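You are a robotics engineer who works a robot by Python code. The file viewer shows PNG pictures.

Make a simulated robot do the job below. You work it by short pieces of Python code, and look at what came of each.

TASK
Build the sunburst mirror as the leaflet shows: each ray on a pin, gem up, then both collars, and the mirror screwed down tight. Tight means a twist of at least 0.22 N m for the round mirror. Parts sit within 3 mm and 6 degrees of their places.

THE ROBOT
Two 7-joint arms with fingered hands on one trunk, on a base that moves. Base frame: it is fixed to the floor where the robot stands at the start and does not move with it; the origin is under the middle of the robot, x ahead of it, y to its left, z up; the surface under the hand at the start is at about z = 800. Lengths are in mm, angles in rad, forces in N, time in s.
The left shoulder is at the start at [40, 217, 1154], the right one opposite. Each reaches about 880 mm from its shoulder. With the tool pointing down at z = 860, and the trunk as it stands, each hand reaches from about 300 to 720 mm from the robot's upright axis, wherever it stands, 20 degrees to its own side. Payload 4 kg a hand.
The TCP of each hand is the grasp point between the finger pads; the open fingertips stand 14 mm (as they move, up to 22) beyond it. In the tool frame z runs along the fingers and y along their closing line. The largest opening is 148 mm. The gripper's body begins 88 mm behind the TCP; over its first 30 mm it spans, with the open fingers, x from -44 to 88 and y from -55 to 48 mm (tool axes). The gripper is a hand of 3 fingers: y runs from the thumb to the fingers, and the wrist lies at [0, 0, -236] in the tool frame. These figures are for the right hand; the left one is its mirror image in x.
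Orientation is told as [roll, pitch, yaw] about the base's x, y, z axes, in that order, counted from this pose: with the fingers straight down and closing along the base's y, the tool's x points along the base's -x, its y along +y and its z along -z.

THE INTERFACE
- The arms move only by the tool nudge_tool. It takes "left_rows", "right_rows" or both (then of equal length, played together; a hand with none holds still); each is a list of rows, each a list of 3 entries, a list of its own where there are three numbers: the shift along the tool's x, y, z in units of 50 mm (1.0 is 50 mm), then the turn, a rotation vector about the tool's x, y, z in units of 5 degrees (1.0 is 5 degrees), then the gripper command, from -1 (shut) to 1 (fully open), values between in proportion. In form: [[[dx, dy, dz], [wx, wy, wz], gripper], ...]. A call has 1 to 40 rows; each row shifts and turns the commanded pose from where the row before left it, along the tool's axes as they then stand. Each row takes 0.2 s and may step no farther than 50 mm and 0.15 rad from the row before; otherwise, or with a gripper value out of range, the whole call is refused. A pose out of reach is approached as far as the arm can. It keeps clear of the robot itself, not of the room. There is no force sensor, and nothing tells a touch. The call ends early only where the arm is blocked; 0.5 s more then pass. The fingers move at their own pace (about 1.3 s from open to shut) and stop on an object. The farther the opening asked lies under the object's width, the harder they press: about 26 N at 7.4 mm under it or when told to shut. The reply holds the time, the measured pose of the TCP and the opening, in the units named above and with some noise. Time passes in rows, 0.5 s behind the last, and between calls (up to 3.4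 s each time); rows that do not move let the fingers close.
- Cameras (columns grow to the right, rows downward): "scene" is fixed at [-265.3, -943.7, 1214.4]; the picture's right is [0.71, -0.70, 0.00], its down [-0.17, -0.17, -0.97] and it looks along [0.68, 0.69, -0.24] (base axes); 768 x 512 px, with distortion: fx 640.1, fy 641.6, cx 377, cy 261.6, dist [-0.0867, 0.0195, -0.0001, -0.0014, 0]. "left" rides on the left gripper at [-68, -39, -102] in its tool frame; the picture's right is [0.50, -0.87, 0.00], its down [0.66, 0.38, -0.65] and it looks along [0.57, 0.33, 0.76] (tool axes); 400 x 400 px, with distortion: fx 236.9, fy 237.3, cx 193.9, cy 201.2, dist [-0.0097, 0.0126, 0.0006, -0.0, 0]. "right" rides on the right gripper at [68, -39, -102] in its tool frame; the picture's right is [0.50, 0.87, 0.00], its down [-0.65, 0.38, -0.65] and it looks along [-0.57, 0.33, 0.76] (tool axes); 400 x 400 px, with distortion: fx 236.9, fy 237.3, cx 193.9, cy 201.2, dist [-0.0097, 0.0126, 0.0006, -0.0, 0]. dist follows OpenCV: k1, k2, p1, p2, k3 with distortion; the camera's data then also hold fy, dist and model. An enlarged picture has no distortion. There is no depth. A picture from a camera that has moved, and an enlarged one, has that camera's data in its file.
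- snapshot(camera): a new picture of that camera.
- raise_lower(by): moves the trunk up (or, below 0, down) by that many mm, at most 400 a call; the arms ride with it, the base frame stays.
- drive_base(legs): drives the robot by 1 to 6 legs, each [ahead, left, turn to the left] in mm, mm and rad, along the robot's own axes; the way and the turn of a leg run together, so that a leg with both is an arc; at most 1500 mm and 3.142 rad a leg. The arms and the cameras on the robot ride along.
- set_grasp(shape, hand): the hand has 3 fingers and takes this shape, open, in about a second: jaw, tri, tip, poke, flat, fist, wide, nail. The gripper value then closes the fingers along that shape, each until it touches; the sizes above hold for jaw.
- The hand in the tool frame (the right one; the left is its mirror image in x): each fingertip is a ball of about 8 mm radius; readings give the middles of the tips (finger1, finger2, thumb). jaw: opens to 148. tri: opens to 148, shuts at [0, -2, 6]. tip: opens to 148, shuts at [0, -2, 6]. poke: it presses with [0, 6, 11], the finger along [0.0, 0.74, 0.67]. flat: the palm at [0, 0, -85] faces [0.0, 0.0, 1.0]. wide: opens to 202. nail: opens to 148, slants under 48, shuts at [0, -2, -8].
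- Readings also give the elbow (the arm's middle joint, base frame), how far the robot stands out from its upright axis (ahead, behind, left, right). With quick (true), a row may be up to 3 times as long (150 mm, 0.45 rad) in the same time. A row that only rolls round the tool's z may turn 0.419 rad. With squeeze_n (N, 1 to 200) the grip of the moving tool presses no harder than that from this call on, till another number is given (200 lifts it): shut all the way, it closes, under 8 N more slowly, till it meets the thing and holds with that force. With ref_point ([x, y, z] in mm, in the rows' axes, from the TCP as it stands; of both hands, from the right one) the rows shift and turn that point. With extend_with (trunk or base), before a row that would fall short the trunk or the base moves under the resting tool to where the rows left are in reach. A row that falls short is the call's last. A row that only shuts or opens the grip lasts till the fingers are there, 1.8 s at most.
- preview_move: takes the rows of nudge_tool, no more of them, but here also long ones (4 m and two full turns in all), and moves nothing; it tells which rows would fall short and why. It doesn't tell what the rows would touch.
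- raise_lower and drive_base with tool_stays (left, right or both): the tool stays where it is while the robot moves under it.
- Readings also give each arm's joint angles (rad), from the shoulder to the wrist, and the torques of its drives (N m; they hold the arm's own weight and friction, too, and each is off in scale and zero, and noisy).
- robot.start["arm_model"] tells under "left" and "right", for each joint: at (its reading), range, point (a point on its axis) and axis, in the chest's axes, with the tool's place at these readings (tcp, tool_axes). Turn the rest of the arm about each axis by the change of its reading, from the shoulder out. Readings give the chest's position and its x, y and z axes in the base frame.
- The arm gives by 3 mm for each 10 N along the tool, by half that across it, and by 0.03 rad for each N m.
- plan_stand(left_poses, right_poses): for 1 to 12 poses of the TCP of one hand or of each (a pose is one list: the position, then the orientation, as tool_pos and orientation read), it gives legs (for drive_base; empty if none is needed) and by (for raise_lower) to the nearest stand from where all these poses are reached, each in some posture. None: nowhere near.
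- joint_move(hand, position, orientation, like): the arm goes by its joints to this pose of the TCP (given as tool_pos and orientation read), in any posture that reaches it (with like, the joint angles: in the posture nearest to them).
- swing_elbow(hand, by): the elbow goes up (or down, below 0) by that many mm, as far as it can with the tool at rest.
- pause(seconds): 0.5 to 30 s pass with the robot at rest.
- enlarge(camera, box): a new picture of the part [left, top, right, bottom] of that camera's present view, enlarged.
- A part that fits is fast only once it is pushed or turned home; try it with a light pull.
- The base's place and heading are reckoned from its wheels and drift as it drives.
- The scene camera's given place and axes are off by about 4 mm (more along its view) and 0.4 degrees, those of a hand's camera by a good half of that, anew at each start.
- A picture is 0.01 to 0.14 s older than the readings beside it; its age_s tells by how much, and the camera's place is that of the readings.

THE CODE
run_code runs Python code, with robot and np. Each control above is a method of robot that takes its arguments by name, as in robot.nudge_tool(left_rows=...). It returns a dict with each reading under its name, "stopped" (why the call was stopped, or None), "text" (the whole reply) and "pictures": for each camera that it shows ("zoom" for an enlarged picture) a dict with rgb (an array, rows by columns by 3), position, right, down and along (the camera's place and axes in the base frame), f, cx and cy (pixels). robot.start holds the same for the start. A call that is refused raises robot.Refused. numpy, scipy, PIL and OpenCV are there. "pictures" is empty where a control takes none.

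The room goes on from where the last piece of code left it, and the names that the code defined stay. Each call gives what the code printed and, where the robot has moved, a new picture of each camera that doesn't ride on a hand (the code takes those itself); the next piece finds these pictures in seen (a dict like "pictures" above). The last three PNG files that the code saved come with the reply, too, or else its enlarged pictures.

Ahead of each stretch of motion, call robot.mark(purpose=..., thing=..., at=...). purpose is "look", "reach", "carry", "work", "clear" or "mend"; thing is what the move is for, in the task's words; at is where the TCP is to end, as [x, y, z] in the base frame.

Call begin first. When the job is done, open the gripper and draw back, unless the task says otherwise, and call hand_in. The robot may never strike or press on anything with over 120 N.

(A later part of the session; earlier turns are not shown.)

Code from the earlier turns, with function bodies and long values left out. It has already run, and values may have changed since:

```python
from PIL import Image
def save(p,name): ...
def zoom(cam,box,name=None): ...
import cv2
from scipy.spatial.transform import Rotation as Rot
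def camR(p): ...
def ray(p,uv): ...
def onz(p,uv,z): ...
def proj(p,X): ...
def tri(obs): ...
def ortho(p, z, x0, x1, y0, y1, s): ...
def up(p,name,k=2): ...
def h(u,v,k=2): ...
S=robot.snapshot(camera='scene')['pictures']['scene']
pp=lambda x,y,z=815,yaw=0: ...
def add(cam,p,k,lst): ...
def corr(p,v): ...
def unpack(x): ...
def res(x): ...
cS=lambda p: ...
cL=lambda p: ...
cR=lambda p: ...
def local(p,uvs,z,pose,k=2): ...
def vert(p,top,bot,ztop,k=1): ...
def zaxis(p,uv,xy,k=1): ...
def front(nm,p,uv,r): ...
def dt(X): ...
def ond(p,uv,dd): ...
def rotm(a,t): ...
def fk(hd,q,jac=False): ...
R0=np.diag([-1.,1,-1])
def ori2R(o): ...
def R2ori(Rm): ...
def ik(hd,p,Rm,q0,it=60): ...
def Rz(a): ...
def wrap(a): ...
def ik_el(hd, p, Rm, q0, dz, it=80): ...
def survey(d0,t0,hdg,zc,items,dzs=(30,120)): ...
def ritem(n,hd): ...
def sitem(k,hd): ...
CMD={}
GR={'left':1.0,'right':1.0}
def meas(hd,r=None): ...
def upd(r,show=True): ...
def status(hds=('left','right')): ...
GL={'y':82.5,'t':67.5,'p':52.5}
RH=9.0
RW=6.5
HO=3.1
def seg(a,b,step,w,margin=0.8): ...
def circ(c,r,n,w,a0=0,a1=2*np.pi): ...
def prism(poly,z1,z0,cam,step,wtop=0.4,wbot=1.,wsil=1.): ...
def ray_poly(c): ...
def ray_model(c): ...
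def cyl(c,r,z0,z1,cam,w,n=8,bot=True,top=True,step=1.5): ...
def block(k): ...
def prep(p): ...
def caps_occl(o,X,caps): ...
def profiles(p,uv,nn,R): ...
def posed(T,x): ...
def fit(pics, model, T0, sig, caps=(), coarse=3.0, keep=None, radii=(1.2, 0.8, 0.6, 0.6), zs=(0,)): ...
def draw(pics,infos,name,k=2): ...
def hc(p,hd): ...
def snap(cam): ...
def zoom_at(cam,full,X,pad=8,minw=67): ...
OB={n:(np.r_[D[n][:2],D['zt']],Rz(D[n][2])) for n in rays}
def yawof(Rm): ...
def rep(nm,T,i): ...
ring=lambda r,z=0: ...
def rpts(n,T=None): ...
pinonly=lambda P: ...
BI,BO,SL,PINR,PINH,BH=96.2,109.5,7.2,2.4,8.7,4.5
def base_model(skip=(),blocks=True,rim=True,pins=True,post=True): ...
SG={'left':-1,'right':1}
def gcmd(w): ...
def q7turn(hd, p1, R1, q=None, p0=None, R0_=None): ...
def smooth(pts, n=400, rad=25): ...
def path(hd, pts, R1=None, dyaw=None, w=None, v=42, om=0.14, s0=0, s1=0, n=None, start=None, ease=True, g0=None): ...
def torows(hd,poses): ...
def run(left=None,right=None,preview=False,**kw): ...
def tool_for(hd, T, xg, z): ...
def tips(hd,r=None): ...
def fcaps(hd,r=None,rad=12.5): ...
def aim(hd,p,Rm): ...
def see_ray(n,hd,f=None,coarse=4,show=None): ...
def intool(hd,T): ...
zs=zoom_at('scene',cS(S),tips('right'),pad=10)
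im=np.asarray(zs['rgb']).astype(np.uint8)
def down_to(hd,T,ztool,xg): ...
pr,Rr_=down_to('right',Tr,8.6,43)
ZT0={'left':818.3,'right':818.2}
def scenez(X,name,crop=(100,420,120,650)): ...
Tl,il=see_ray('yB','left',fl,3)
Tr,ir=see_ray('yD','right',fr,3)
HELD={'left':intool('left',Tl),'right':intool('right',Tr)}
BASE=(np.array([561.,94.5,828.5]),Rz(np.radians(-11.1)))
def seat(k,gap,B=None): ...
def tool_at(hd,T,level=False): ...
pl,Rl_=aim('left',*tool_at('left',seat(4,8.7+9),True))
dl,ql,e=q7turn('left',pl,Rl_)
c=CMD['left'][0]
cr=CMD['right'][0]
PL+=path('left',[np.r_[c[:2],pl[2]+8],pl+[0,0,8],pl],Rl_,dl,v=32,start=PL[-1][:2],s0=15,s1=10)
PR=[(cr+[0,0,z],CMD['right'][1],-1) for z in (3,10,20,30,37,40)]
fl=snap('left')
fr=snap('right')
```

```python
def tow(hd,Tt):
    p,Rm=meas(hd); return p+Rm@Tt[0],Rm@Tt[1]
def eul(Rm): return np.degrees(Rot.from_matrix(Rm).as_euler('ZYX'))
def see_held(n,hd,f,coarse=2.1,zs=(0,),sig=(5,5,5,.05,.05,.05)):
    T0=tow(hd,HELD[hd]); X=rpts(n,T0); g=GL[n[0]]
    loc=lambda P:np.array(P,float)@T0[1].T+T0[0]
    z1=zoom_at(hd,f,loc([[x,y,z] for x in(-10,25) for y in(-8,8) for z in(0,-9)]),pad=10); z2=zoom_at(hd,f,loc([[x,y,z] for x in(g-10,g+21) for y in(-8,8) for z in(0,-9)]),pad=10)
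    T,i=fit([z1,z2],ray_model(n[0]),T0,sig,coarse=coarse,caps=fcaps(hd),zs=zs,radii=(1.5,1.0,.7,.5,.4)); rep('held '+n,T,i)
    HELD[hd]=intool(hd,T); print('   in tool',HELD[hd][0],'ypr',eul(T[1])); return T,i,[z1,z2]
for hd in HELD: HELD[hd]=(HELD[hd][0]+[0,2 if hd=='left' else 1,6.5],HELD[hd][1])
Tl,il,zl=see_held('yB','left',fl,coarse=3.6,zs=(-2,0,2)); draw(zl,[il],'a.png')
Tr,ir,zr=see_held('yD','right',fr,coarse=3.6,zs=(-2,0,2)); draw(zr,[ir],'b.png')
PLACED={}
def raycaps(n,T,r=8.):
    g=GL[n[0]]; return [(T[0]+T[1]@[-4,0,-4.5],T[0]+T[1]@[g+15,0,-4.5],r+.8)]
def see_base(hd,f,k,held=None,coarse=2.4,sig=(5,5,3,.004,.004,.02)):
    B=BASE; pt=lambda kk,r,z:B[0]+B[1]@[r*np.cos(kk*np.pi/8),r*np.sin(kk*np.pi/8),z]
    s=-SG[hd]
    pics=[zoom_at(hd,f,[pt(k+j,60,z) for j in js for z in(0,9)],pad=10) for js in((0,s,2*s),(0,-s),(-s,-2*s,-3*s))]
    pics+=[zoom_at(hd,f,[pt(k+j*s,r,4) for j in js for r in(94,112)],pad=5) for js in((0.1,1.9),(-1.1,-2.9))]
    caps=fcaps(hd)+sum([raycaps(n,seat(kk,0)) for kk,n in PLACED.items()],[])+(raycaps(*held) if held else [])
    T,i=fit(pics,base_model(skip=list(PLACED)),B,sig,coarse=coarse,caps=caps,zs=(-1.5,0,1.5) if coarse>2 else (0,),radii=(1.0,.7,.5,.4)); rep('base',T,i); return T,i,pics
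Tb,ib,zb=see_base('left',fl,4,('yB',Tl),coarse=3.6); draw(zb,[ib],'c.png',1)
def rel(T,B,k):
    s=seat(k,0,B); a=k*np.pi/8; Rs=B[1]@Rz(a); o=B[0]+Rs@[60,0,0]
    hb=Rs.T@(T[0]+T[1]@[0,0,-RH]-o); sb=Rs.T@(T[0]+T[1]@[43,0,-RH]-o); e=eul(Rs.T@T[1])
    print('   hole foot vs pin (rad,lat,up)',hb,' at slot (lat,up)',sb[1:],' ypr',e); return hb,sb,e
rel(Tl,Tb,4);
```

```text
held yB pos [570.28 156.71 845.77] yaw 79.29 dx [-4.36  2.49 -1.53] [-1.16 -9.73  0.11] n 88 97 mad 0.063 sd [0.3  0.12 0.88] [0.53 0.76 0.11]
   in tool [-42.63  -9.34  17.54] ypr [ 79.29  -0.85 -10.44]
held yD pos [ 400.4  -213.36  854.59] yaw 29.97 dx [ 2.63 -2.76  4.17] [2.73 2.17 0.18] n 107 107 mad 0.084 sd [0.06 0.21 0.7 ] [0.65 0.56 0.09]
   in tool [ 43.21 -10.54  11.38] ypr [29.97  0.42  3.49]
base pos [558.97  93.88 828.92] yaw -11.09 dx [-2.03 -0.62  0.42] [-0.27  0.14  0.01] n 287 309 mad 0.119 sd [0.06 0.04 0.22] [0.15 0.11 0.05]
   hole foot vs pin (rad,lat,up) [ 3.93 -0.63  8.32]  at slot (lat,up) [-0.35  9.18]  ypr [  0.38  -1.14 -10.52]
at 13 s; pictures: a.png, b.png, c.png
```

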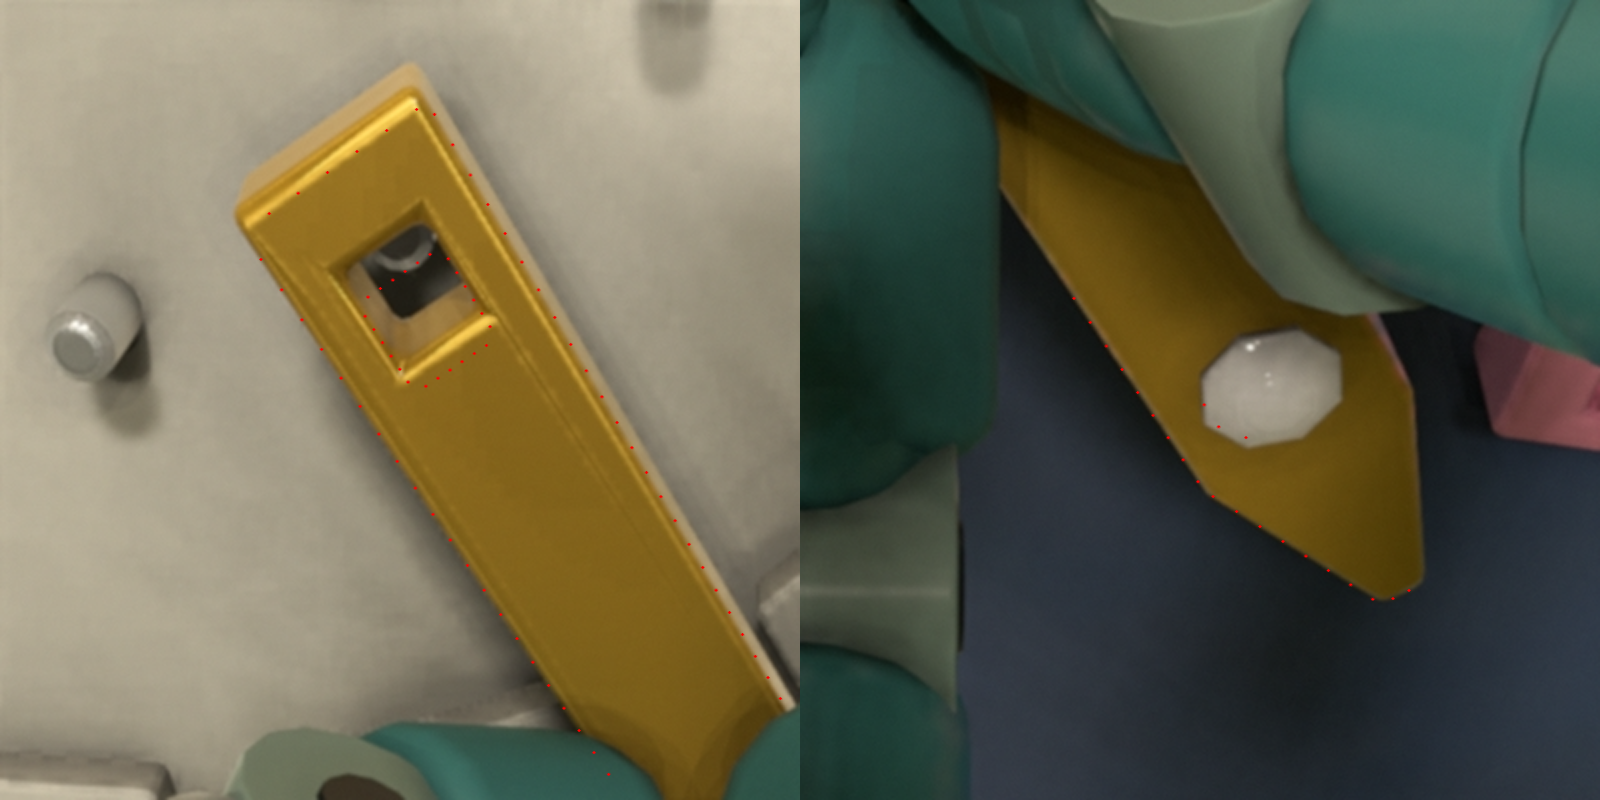

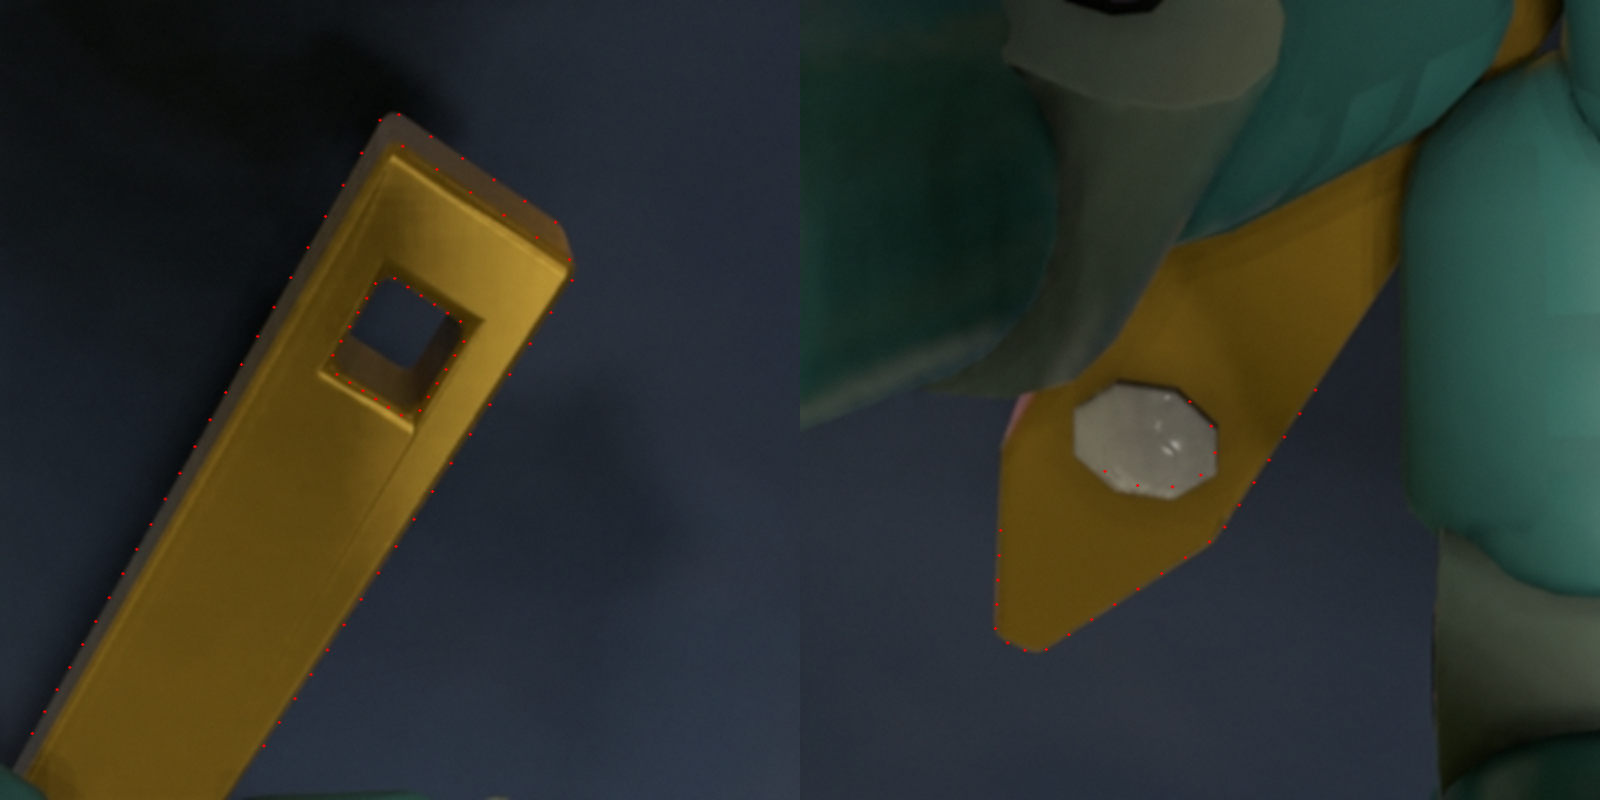

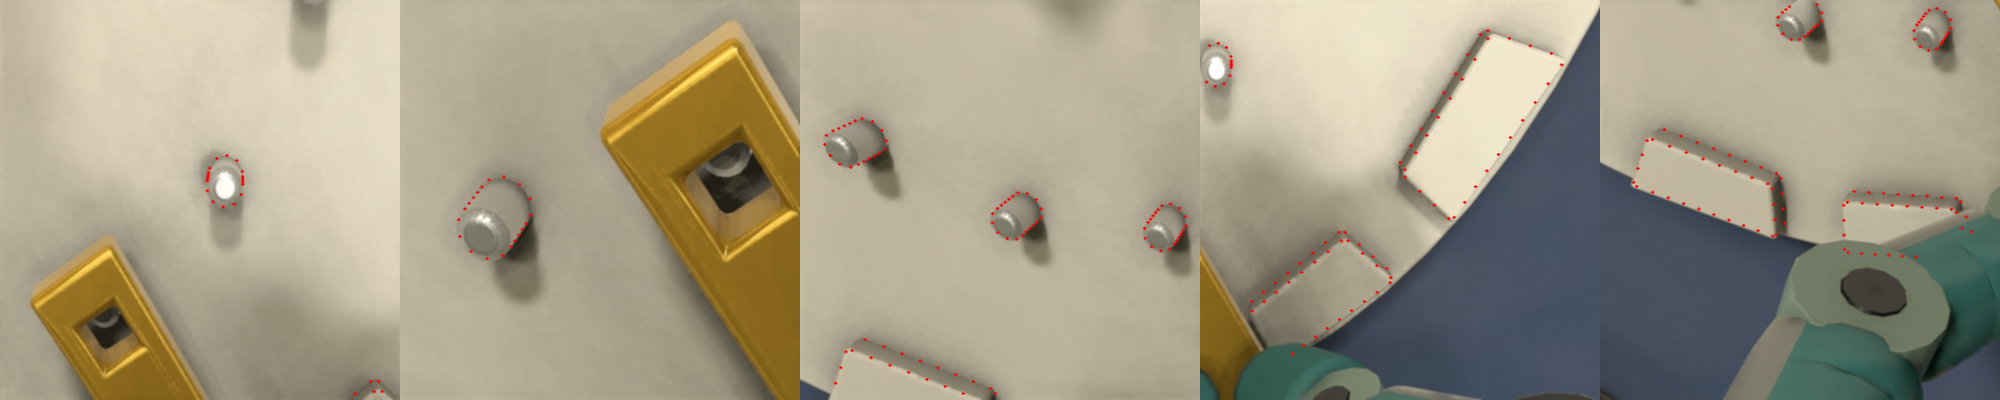

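```python
def ray_model(c):
    def f(cam):
        g=GL[c]; b=.15
        poly=[(-9+b,-RW+b),(g+5,-RW+b),(g+20-b,-1.25),(g+20-b,1.25),(g+5,RW-b),(-9+b,RW-b)]
        E=prism(poly,-b,-RH+b,cam,1.5,wbot=.8,wtop=.25)
        q=[(-HO,-HO),(HO,-HO),(HO,HO),(-HO,HO)]
        for i in range(4):
            a,bb=np.array(q[i]),np.array(q[(i+1)%4]); m=(a+bb)/2; far=(cam[:2]-m)@m<0
            if far:
                E+=seg([*a,-.3],[*bb,-.3],0.8,.4)
                for e in seg([*a,-RH+.4],[*bb,-RH+.4],0.45,1.5,margin=.4):
                    x=e[0]+(cam-e[0])*(-0.5-e[0][2])/(cam[2]-e[0][2])
                    if max(abs(x[0]),abs(x[1]))<HO-.35: E.append(e)
            else: E+=seg([*a,-.4],[*bb,-.4],0.6,1.2)
        E+=circ([g,0,0.4],3.95,16,.4)
        return E
    return f
def score(i):
    tot=0
    for s in i['S']:
        ss,g=profiles(s['p'],s['uv'],s['n'],2); tot+=(np.sqrt(g[:,np.abs(ss)<=.6].max(1))*s['w']).sum()
    return tot/sum(s['w'].sum() for s in i['S'])
def see_held(n,hd,f,coarse=1.5,starts=((0,0),),sig=(5,5,3,.04,.04,.05),pics=None):
    T0=tow(hd,HELD[hd]); g=GL[n[0]]; loc=lambda P:np.array(P,float)@T0[1].T+T0[0]
    pics=pics or [zoom_at(hd,f,loc([[x,y,z] for x in(-10,25) for y in(-8,8) for z in(0,-9)]),pad=10),zoom_at(hd,f,loc([[x,y,z] for x in(g-10,g+21) for y in(-8,8) for z in(0,-9)]),pad=10)]
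    best=None
    for dz,roll in starts:
        Ta=(T0[0]+[0,0,dz],T0[1]@Rot.from_rotvec([np.radians(roll),0,0]).as_matrix())
        T,i=fit(pics,ray_model(n[0]),Ta,sig,coarse=coarse,caps=fcaps(hd,rad=11.5),radii=(1.0,.7,.5,.4,.3)); sc=score(i)
        if len(starts)>1: print('     start',dz,roll,'score %.2f'%sc,intool(hd,T)[0],eul(T[1]))
        if best is None or sc>best[0]: best=(sc,T,i)
    sc,T,i=best; HELD[hd]=intool(hd,T); print('held',n,'score %.2f mad %.3f'%(sc,i['mad']),'in tool',HELD[hd][0],'ypr',eul(T[1]),'sd',i['sd'][:3],np.degrees(i['sd'][3:])); return T,i,pics
HELD['left']=(np.array([-44.3,-8.5,12.5]),np.diag([1.,-1,-1]))
Tl,il,zl=see_held('yB','left',fl,coarse=3,starts=((0,0),(-2,0),(0,-4),(2,-4)),pics=zl); draw(zl,[il],'a.png')
Tr,ir,zr=see_held('yD','right',fr,starts=((0,0),(-2,0),(1,-3)),pics=zr); draw(zr,[ir],'b.png')
rel(Tl,Tb,4);
```

```text
start 0 0 score 4.47 [-45.72 -10.18  14.07] [79.41 -1.12 -5.06]
     start -2 0 score 4.10 [-42.99 -10.16  14.16] [78.8   0.62 -4.73]
     start 0 -4 score 4.46 [-45.72 -10.21  14.01] [79.4  -1.09 -5.21]
     start 2 -4 score 4.46 [-45.73 -10.23  13.95] [79.39 -1.06 -5.22]
held yB score 4.47 mad 0.048 in tool [-45.72 -10.18  14.07] ypr [79.41 -1.12 -5.06] sd [0.16 0.05 0.51] [0.33 0.38 0.09]
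     start 0 0 score 3.89 [ 43.21 -10.54  11.38] [29.97  0.42  3.49]
     start -2 0 score 3.75 [ 40.91 -10.93   9.98] [30.48  2.07  3.41]
     start 1 -3 score 4.19 [ 43.61 -10.5   11.77] [29.85 -0.47  3.05]
held yD score 4.19 mad 0.076 in tool [ 43.61 -10.5   11.77] ypr [29.85 -0.47  3.05] sd [0.05 0.15 0.51] [0.36 0.39 0.08]
   hole foot vs pin (rad,lat,up) [ 0.87  1.06 11.67]  at slot (lat,up) [ 1.44 12.73]  ypr [ 0.5  -1.41 -5.15]
at 13 s; pictures: a.png, b.png
```

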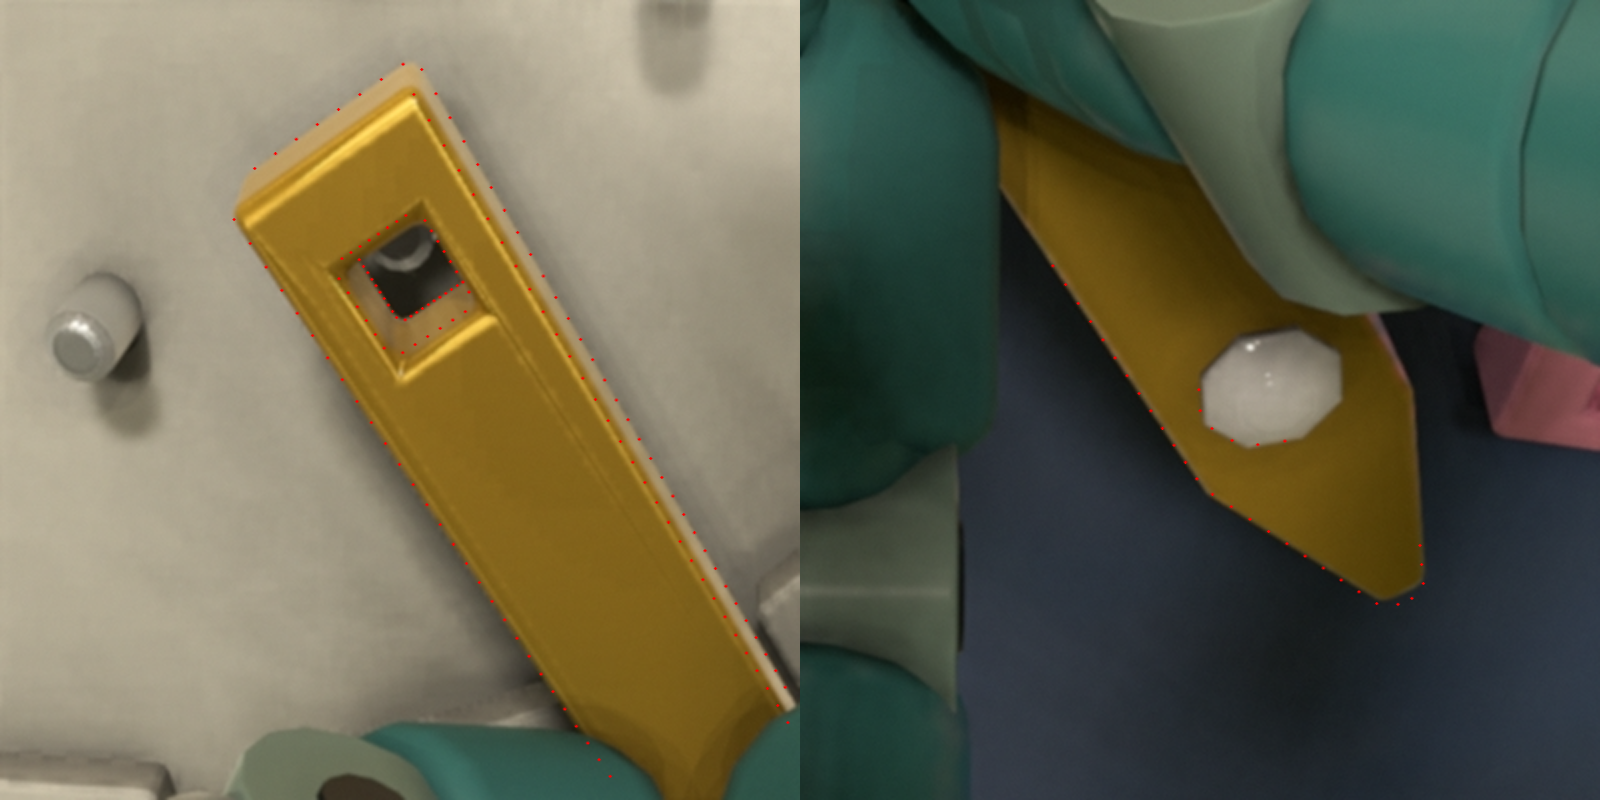

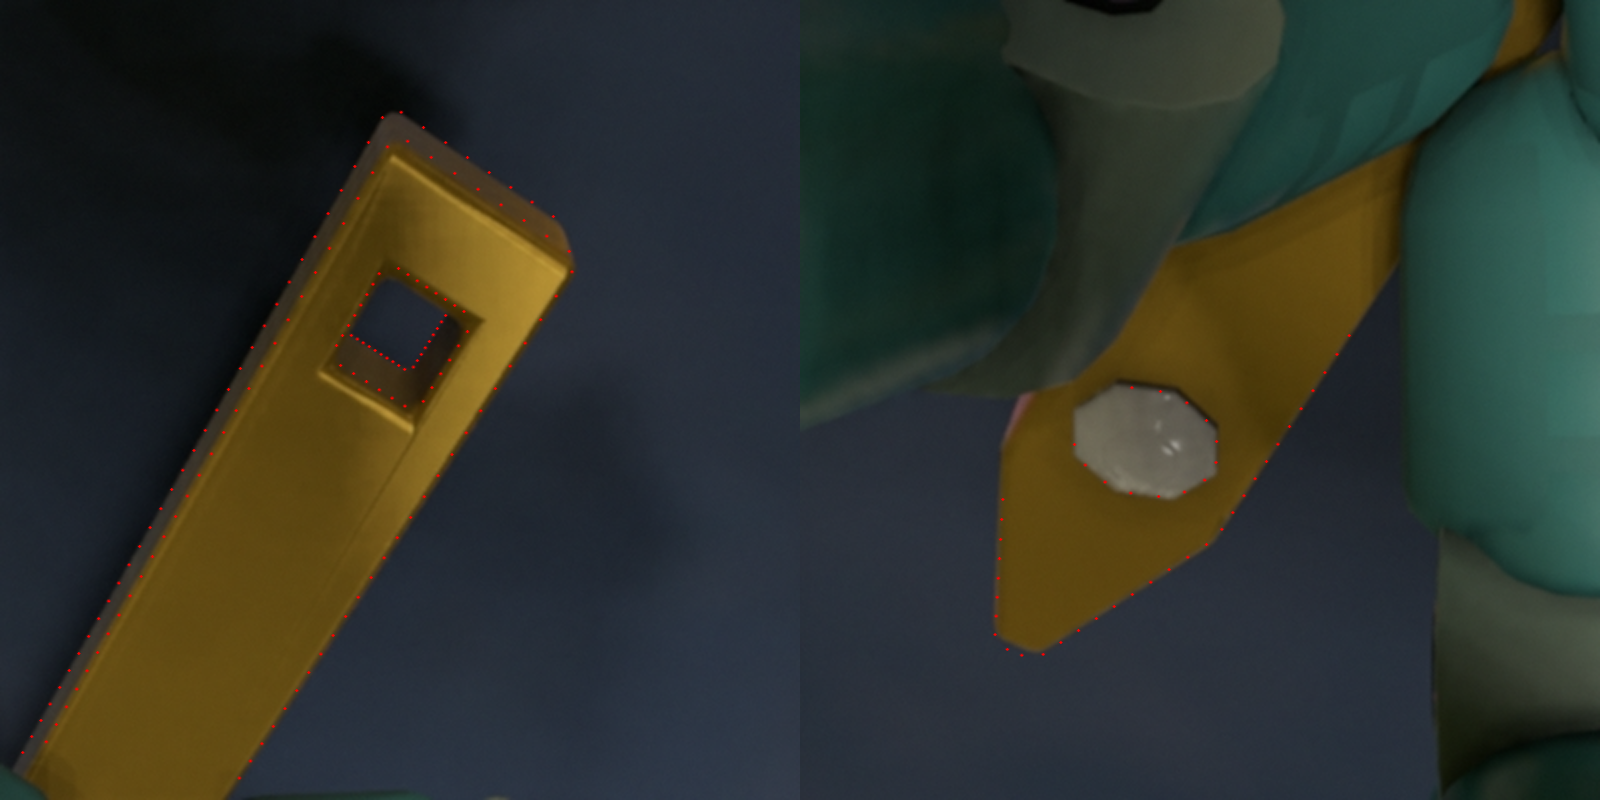

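```python
DIM=dict(HO=2.9,RWm=6.35,butt=8.85,tip=19.6,H=8.85,hz=.6)
def ray_model(c):
    def f(cam):
        g=GL[c]; d=DIM; HO=d['HO']; W=d['RWm']
        poly=[(-d['butt'],-W),(g+5,-W),(g+d['tip'],-1.3),(g+d['tip'],1.3),(g+5,W),(-d['butt'],W)]
        E=prism(poly,-.15,-d['H'],cam,1.5,wbot=.8,wtop=.15)
        q=[(-HO,-HO),(HO,-HO),(HO,HO),(-HO,HO)]
        for i in range(4):
            a,bb=np.array(q[i]),np.array(q[(i+1)%4]); m=(a+bb)/2; far=(cam[:2]-m)@m<0
            if far:
                E+=seg([*a,-.5],[*bb,-.5],0.8,.15)
                for e in seg([*a,-d['H']+.25],[*bb,-d['H']+.25],0.45,1.5,margin=.4):
                    x=e[0]+(cam-e[0])*(-0.5-e[0][2])/(cam[2]-e[0][2])
                    if max(abs(x[0]),abs(x[1]))<HO-.35: E.append(e)
            else: E+=seg([*a,-.5],[*bb,-.5],0.6,1.2)
        E+=circ([g,0,0.4],3.95,16,.4)
        return E
    return f
def refit(T,pics,hd):
    return fit(pics,ray_model('y'),T,(5,5,3,.04,.04,.05),coarse=0,caps=fcaps(hd,rad=11.5),radii=(.6,.4,.3))
for HO_ in(2.7,2.8,2.9,3.0):
  for H_ in (8.85,9.4):
    for W_ in (6.35,6.5):
        DIM.update(HO=HO_,H=H_,RWm=W_); s=''
        for T,pics,hd in((Tl,zl,'left'),(Tr,zr,'right')):
            T2,i=refit(T,pics,hd); s+=' | %.2f %.3f '%(score(i),i['mad'])+str(intool(hd,T2)[0])+str(eul(T2[1])[1:])
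        print(HO_,H_,W_,s)
```

```text
2.7 8.85 6.35  | 4.62 0.060 [-45.71 -11.32  10.94][ 0.89 -8.5 ] | 4.08 0.086 [ 43.57 -11.27   9.27][1.14 5.53]
2.7 8.85 6.5  | 4.73 0.042 [-45.58 -10.98  12.48][ 0.05 -9.33] | 4.11 0.069 [ 43.47 -10.9   11.01][0.21 6.12]
2.7 9.4 6.35  | 4.53 0.057 [-45.62 -11.44  10.59][ 1.15 -8.95] | 3.97 0.072 [ 43.48 -11.44   8.65][1.55 6.15]
2.7 9.4 6.5  | 4.65 0.044 [-45.44 -11.03  12.33][ 0.23 -9.61] | 3.98 0.069 [ 43.4  -10.78  11.55][-0.07  6.11]
2.8 8.85 6.35  | 4.71 0.049 [-45.71 -11.11  11.51][ 0.55 -7.81] | 4.22 0.082 [ 43.56 -10.96  10.23][0.57 4.74]
2.8 8.85 6.5  | 4.77 0.033 [-45.55 -10.87  12.75][-0.06 -8.69] | 4.22 0.068 [ 43.45 -10.84  11.06][0.2  5.69]
2.8 9.4 6.35  | 4.68 0.059 [-45.62 -11.05  11.72][ 0.46 -8.1 ] | 4.15 0.100 [ 43.47 -10.89  10.48][0.47 4.89]
2.8 9.4 6.5  | 4.76 0.043 [-45.45 -10.79  12.99][-0.17 -8.94] | 4.16 0.076 [ 43.38 -10.79  11.26][0.12 5.95]
2.9 8.85 6.35  | 4.76 0.036 [-45.68 -11.    11.76][ 0.47 -7.19] | 4.22 0.054 [ 43.59 -10.92  10.14][0.62 4.26]
2.9 8.85 6.5  | 4.73 0.046 [-45.54 -10.74  13.06][-0.22 -8.05] | 4.21 0.045 [ 43.46 -10.81  11.02][0.23 5.17]
2.9 9.4 6.35  | 4.73 0.037 [-45.61 -10.97  11.87][ 0.44 -7.59] | 4.22 0.080 [ 43.48 -10.86  10.41][0.51 4.66]
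2.9 9.4 6.5  | 4.76 0.040 [-45.44 -10.7   13.16][-0.24 -8.38] | 4.22 0.062 [ 43.36 -10.75  11.25][0.13 5.56]
3.0 8.85 6.35  | 4.63 0.051 [-45.72 -10.34  13.76][-0.91 -6.02] | 4.20 0.048 [ 43.57 -10.84  10.25][0.57 3.58]
3.0 8.85 6.5  | 4.62 0.038 [-45.58 -10.03  15.2 ][-1.66 -6.78] | 4.16 0.074 [ 43.42 -10.15  13.28][-1.22  3.96]
3.0 9.4 6.35  | 4.60 0.054 [-45.64 -10.37  13.68][-0.81 -6.55] | 4.21 0.045 [ 43.49 -10.8   10.42][0.51 4.06]
3.0 9.4 6.5  | 4.60 0.043 [-45.54 -10.01  15.3 ][-1.71 -7.28] | 4.19 0.041 [ 43.38 -10.77  11.16][0.19 5.25]
at 13 s; pictures: none, as the robot has not moved
```

```python
DIM.update(HO=2.86,H=8.9,RWm=6.48)
HELD['left']=intool('left',refit(Tl,zl,'left')[0]); HELD['right']=intool('right',refit(Tr,zr,'right')[0])
Tl=tow('left',HELD['left']); rel(Tl,Tb,4); BASE=Tb
def seat(k,gap,B=None):
    B=B or BASE; Rs=B[1]@Rz(k*np.pi/8); return B[0]+Rs@[60,0,RH+gap],Rs
def goto_seat(hd,k,gap,B,**kw):
    p,Rm=aim(hd,*tool_at(hd,seat(k,gap,B))); return path(hd,[p],Rm,**kw)
def look(n,hd,k,show=True,coarse=1.5,starts=((0,0),)):
    global BASE
    f=snap(hd); T,i,z=see_held(n,hd,f,coarse=coarse,starts=starts)
    B,ib,zb=see_base(hd,f,k,(n,T),coarse=max(coarse,2.4)); BASE=B; out=rel(T,B,k)
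    if show:
        a=k*np.pi/8; E=circ([60*np.cos(a),60*np.sin(a),PINH-1],PINR,24,1)+circ([60*np.cos(a),60*np.sin(a),PINH],1.4,16,1)
        ip={'S':[dict(p=z[0],uv=proj(z[0],np.array([e[0] for e in E])@B[1].T+B[0]))]}
        draw([z[0]],[i,ip],'a.png'); draw(zb[:4],[ib],'b.png',1)
    return T,B,out
P=goto_seat('left',4,11,Tb,v=10,om=.05); print(len(P),P[-1][0]-CMD['left'][0])
run(P); status(['left'])
T,B,o=look('yB','left',4)
scenez([seat(4,0)[0],tips('left')[2]],'c.png');
```

```text
hole foot vs pin (rad,lat,up) [ 0.85  1.23 13.05]  at slot (lat,up) [ 1.32 13.31]  ypr [ 0.11 -0.34 -8.29]
5 [ 4.11 -1.58 -3.88]
left pos [590.8 195.2 859.8] ori [  -8.08   -0.34 -100.67] w 7.9 q [ 1.65  0.66 -1.89  1.76 -1.91  1.62 -2.56] elb [ 421.  532. 1168.]
    err [-3.75  0.52  1.11] [ 0.02 -0.1   0.3 ] tips [[-5.7, 3.9, 4.9], [6.1, 3.0, 4.5], [0.3, -13.3, 4.8]]
t 14.8 base [88.9, 95.1, -0.188] chest [99.1, 94.6, 1153.5]
held yB score 4.72 mad 0.040 in tool [-45.94  -9.83  12.67] ypr [78.97  0.6   0.16] sd [0.12 0.07 0.63] [0.38 0.47 0.07]
base pos [558.44  92.5  828.66] yaw -11.16 dx [-0.53 -1.39 -0.26] [-0.12  0.08 -0.07] n 260 287 mad 0.125 sd [0.06 0.04 0.22] [0.16 0.12 0.04]
   hole foot vs pin (rad,lat,up) [ 0.75 -0.7  11.71]  at slot (lat,up) [-0.6  11.58]  ypr [0.13 0.17 0.02]
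at 15 s; pictures: scene, a.png, b.png, c.png
```

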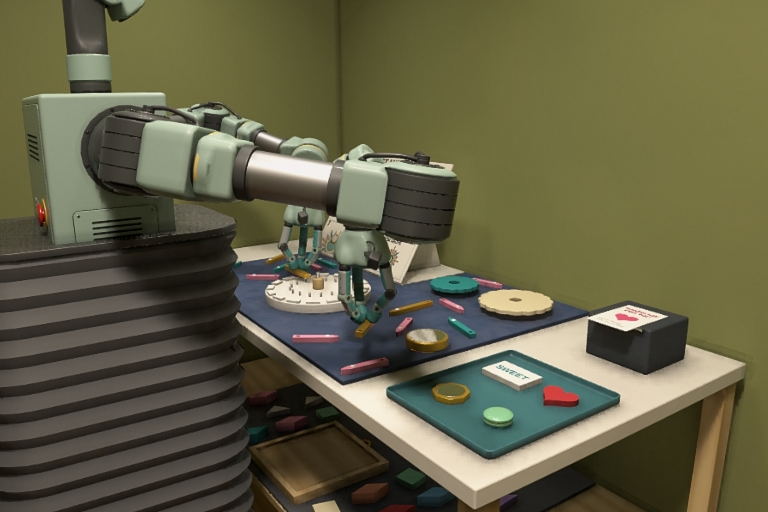

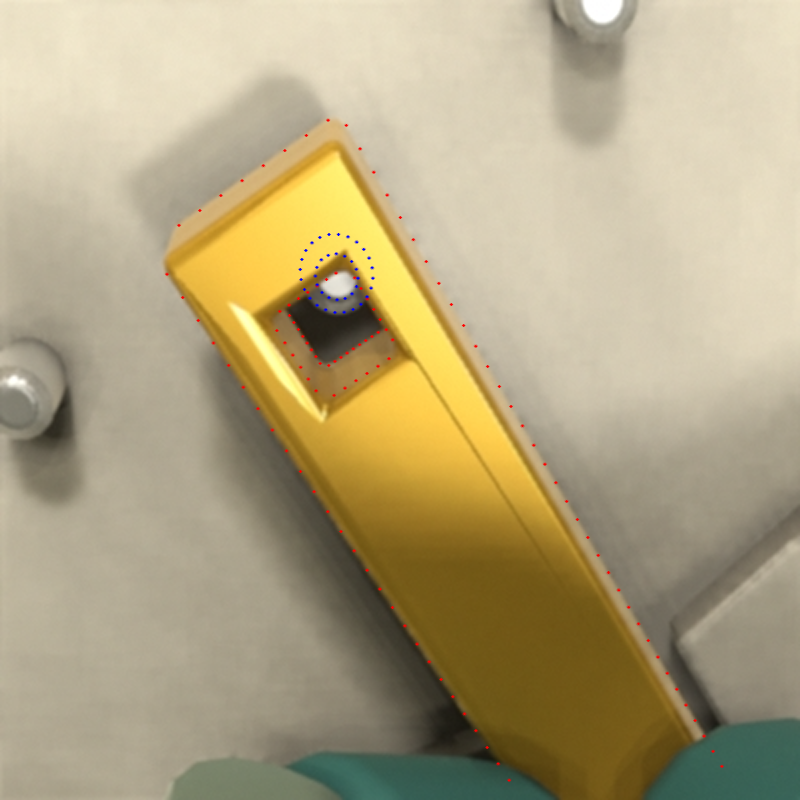

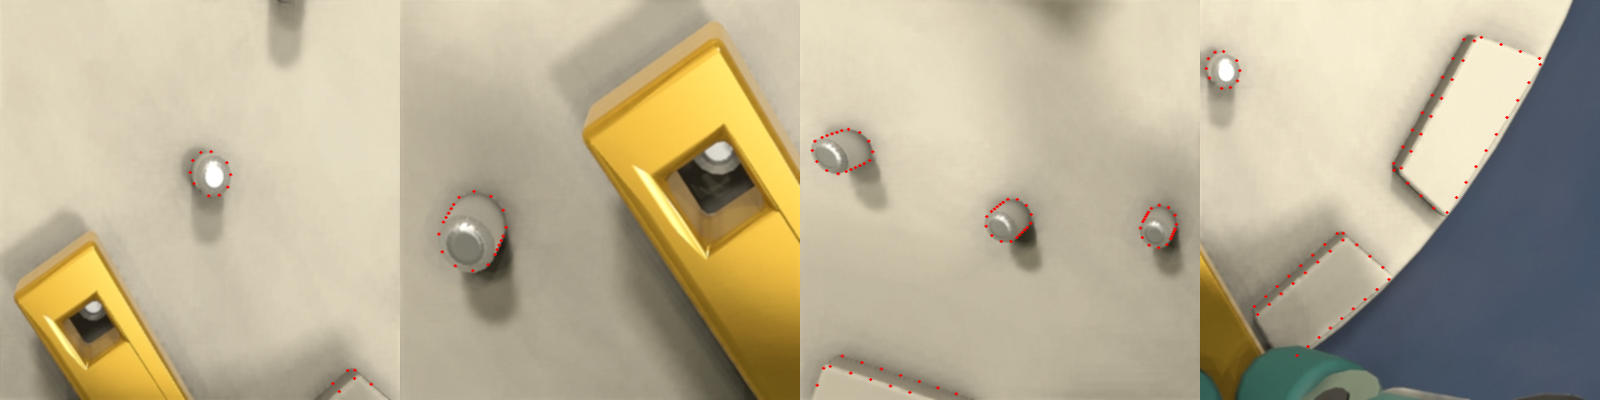

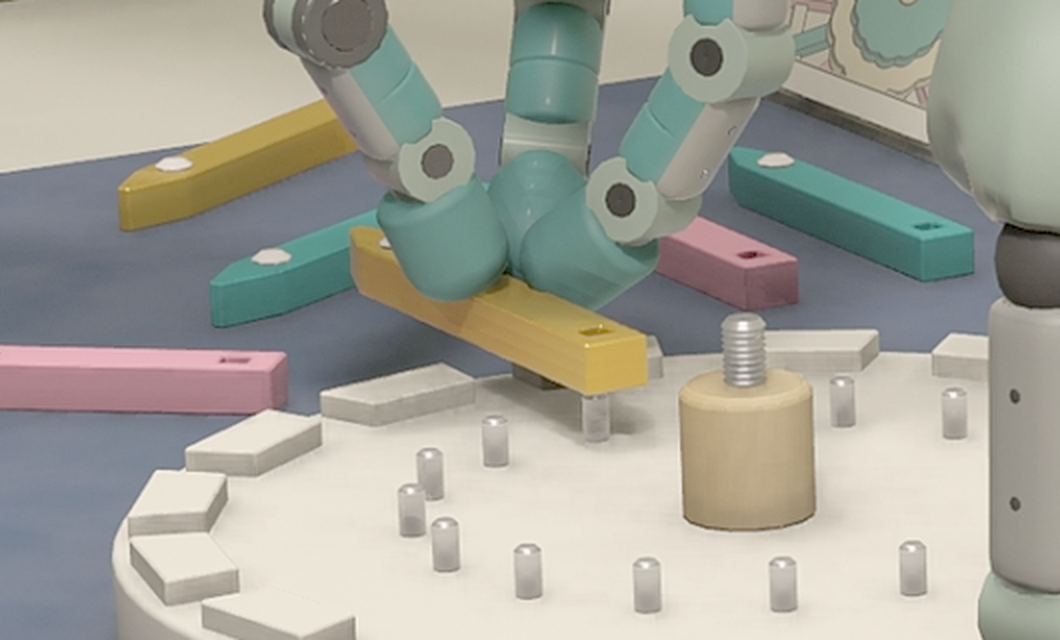

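```python
f=snap('left'); pinp=lambda k,z,B=None:(B or BASE)[0]+(B or BASE)[1]@[60*np.cos(k*np.pi/8),60*np.sin(k*np.pi/8),z]
def topview(p,B,c,z,half,s):
    xs=np.arange(-half,half,1/s); XX,YY=np.meshgrid(xs,-xs)
    X=np.stack([XX.ravel()+c[0],YY.ravel()+c[1],np.full(XX.size,z)],1)@B[1].T+B[0]; uv=proj(p,X).reshape(*XX.shape,2).astype(np.float32)
    return cv2.remap(np.asarray(p['rgb']).astype(np.uint8),uv[...,0],uv[...,1],cv2.INTER_CUBIC)
ims=[]; ZP={}
for k in (5,4,3,2,1,0):
    z=zoom_at('left',f,[pinp(k,5)],minw=50); ZP[k]=z; im=topview(z,BASE,60*np.array([np.cos(k*np.pi/8),np.sin(k*np.pi/8)]),PINH,5,26)
    for r in(1.4,2.4):
        for a in np.linspace(0,6.28,16,endpoint=False): cv2.circle(im,(int(130+26*r*np.cos(a)),int(130+26*r*np.sin(a))),1,(255,0,0),-1)
    ims.append(im)
Image.fromarray(np.hstack(ims)).save('a.png')
ims=[]
for k in (5,2,1):
    Bk=(BASE[0],BASE[1]@Rz((k+.5)*np.pi/8)); z=zoom_at('left',f,np.array([[x,y,4.5] for x in(92,112) for y in(-18,18)])@Bk[1].T+Bk[0],pad=3); im=topview(z,Bk,(102,0),BH,20,12)
    for c in block(0):
        c=Rz(-np.pi/16)[:2,:2]@c; cv2.circle(im,(int(240+12*(c[0]-102)),int(240-12*c[1])),2,(255,0,0),-1)
    ims.append(im)
Image.fromarray(np.hstack(ims)).save('b.png')
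```

```text
at 15 s; pictures: a.png, b.png
```

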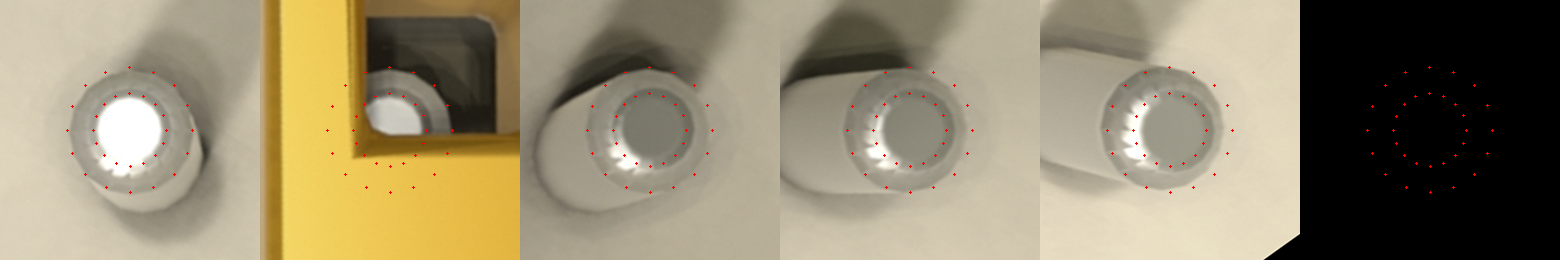

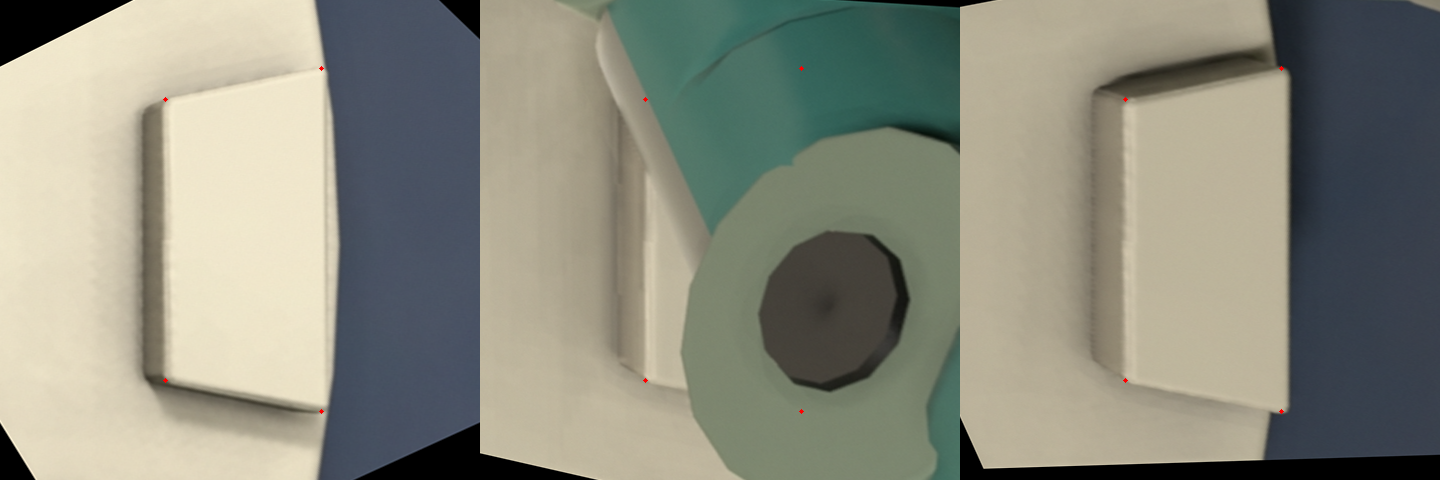

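```python
BO,PINR=110.,2.35
def base_model(skip=(),blocks=True,rim=True,pins=True,post=True):
    def f(cam):
        E=[]
        for k in range(16):
            a=k*np.pi/8; c=60*np.array([np.cos(a),np.sin(a)])
            if pins and k not in skip:
                E+=cyl(c,PINR,0,PINH-1.0,cam,1.,n=8,bot=False)+circ([*c,PINH],1.35,10,.8)
            if blocks: E+=prism(block(k),BH-.1,0,cam,2.5,wtop=.6,wbot=.15,wsil=.9)
        if post: E+=cyl([0,0],11.9,0,23.2,cam,.5,n=14,step=3)
        return E
    return f
P=goto_seat('left',4,9.9,B,v=10,om=.05); print(len(P),P[-1][0]-CMD['left'][0])
run(P); status(['left'])
T,B,o=look('yB','left',4)
```

```text
1 [-0.76 -0.71 -1.66]
left pos [590.3 193.7 858.5] ori [  -7.96   -0.34 -100.78] w 7.9 q [ 1.65  0.65 -1.89  1.76 -1.92  1.62 -2.56] elb [ 421.  527. 1170.]
    err [-3.48 -0.27  1.47] [-0.17 -0.15  0.32] tips [[-5.7, 3.9, 4.9], [6.1, 3.0, 4.5], [0.3, -13.3, 4.8]]
t 15.4 base [88.9, 95.1, -0.188] chest [99.1, 94.5, 1153.5]
held yB score 4.60 mad 0.041 in tool [-45.11 -11.44  11.91] ypr [78.82  1.12 -0.6 ] sd [0.13 0.06 0.6 ] [0.37 0.5  0.07]
base pos [557.98  93.47 829.31] yaw -11.14 dx [-0.46  0.98  0.65] [0.01 0.21 0.02] n 358 384 mad 0.138 sd [0.04 0.03 0.19] [0.15 0.1  0.03]
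   hole foot vs pin (rad,lat,up) [-0.92  0.32 10.72]  at slot (lat,up) [ 0.28 10.22]  ypr [-0.04  0.66 -0.94]
at 15 s; pictures: scene, a.png, b.png
```

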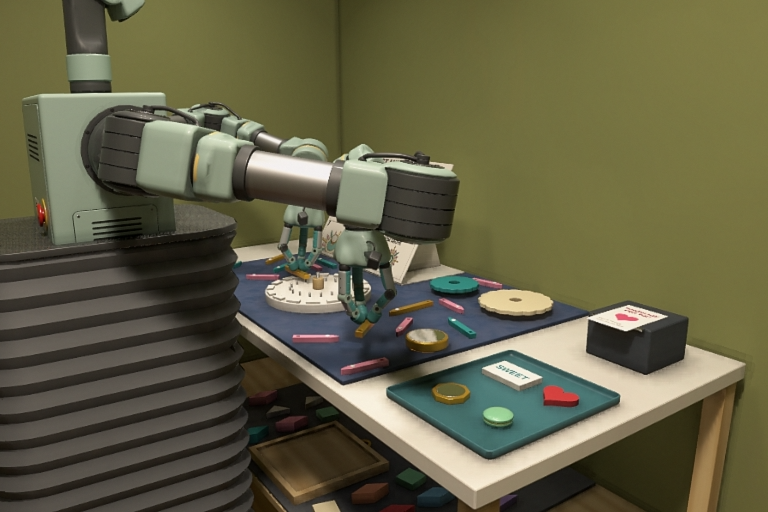

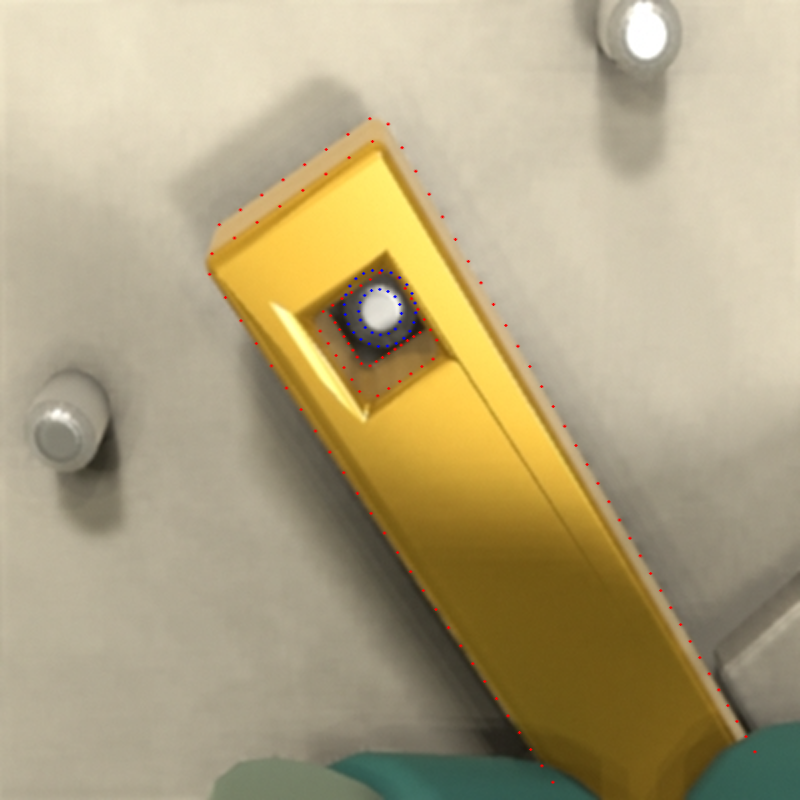

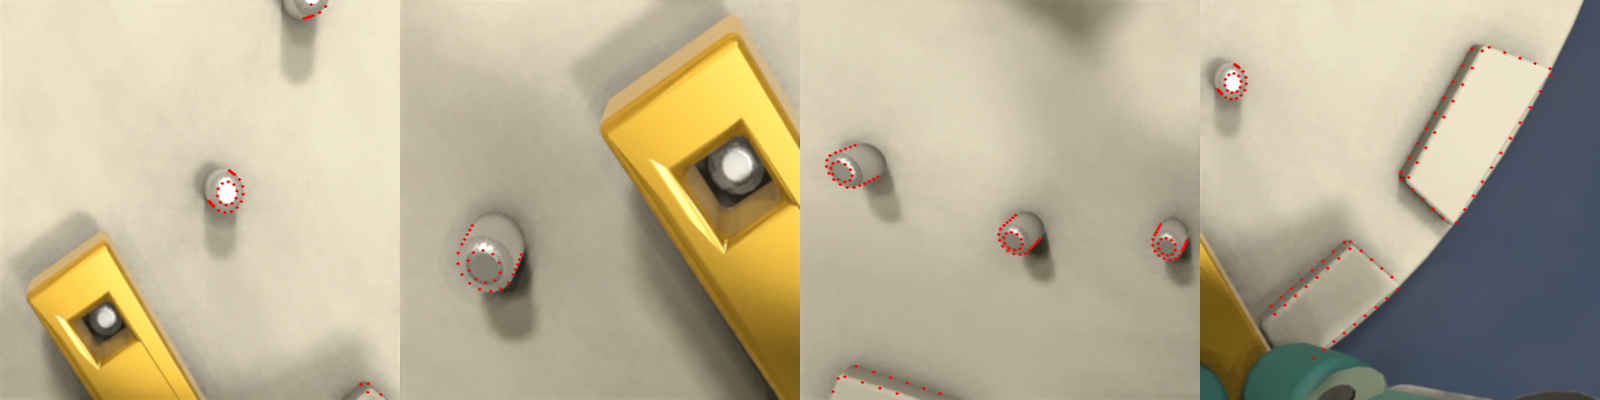

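```python
def shift(hd,k,steps,g=None,turn=None):
    # steps: (radial, lateral, up) from the commanded pose, in the slot's axes; turn: rotation vector about the hole's foot, in the slot's axes
    p,Rm=CMD[hd]; Rs=Rz(yawof(BASE[1])+k*np.pi/8); Q=np.eye(3) if turn is None else Rot.from_rotvec(Rs@np.radians(turn)).as_matrix()
    arm=Rm@(HELD[hd][0]+HELD[hd][1]@[0,0,-RH]); p=p+arm-Q@arm
    return [(p+Rs@np.array(s,float),Q@Rm,GR[hd] if g is None else g) for s in steps]
robot.mark(purpose='carry',thing='yellow ray',at=(meas('left')[0]-[0,0,10]).tolist())
run(shift('left',4,[(.7,-.25,-.8),(.7,-.25,-2.3),(.7,-.25,-4.2)])); status(['left'])
T,B,o=look('yB','left',4)
scenez([seat(4,0)[0],tips('left')[2]],'c.png');
```

```text
left pos [590.3 194.3 854.2] ori [  -7.96   -0.34 -100.78] w 7.9 q [ 1.64  0.65 -1.89  1.76 -1.92  1.61 -2.56] elb [ 421.  530. 1168.]
    err [-3.86 -0.31  1.37] [-0.17 -0.15  0.32] tips [[-5.7, 3.9, 4.9], [6.1, 3.0, 4.5], [0.3, -13.3, 4.8]]
t 16.3 base [88.9, 95.1, -0.188] chest [99.1, 94.5, 1153.5]
held yB score 4.30 mad 0.030 in tool [-45.53  -9.05  13.12] ypr [78.89  0.16  0.27] sd [0.16 0.09 0.79] [0.49 0.52 0.08]
base pos [559.12  93.01 828.42] yaw -11.10 dx [ 1.15 -0.47 -0.89] [0.01 0.   0.04] n 353 379 mad 0.154 sd [0.05 0.03 0.19] [0.14 0.1  0.04]
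   hole foot vs pin (rad,lat,up) [-0.32 -0.49  5.78]  at slot (lat,up) [-0.5   5.98]  ypr [-0.01 -0.27 -0.08]
at 16 s; pictures: scene, a.png, b.png, c.png
```

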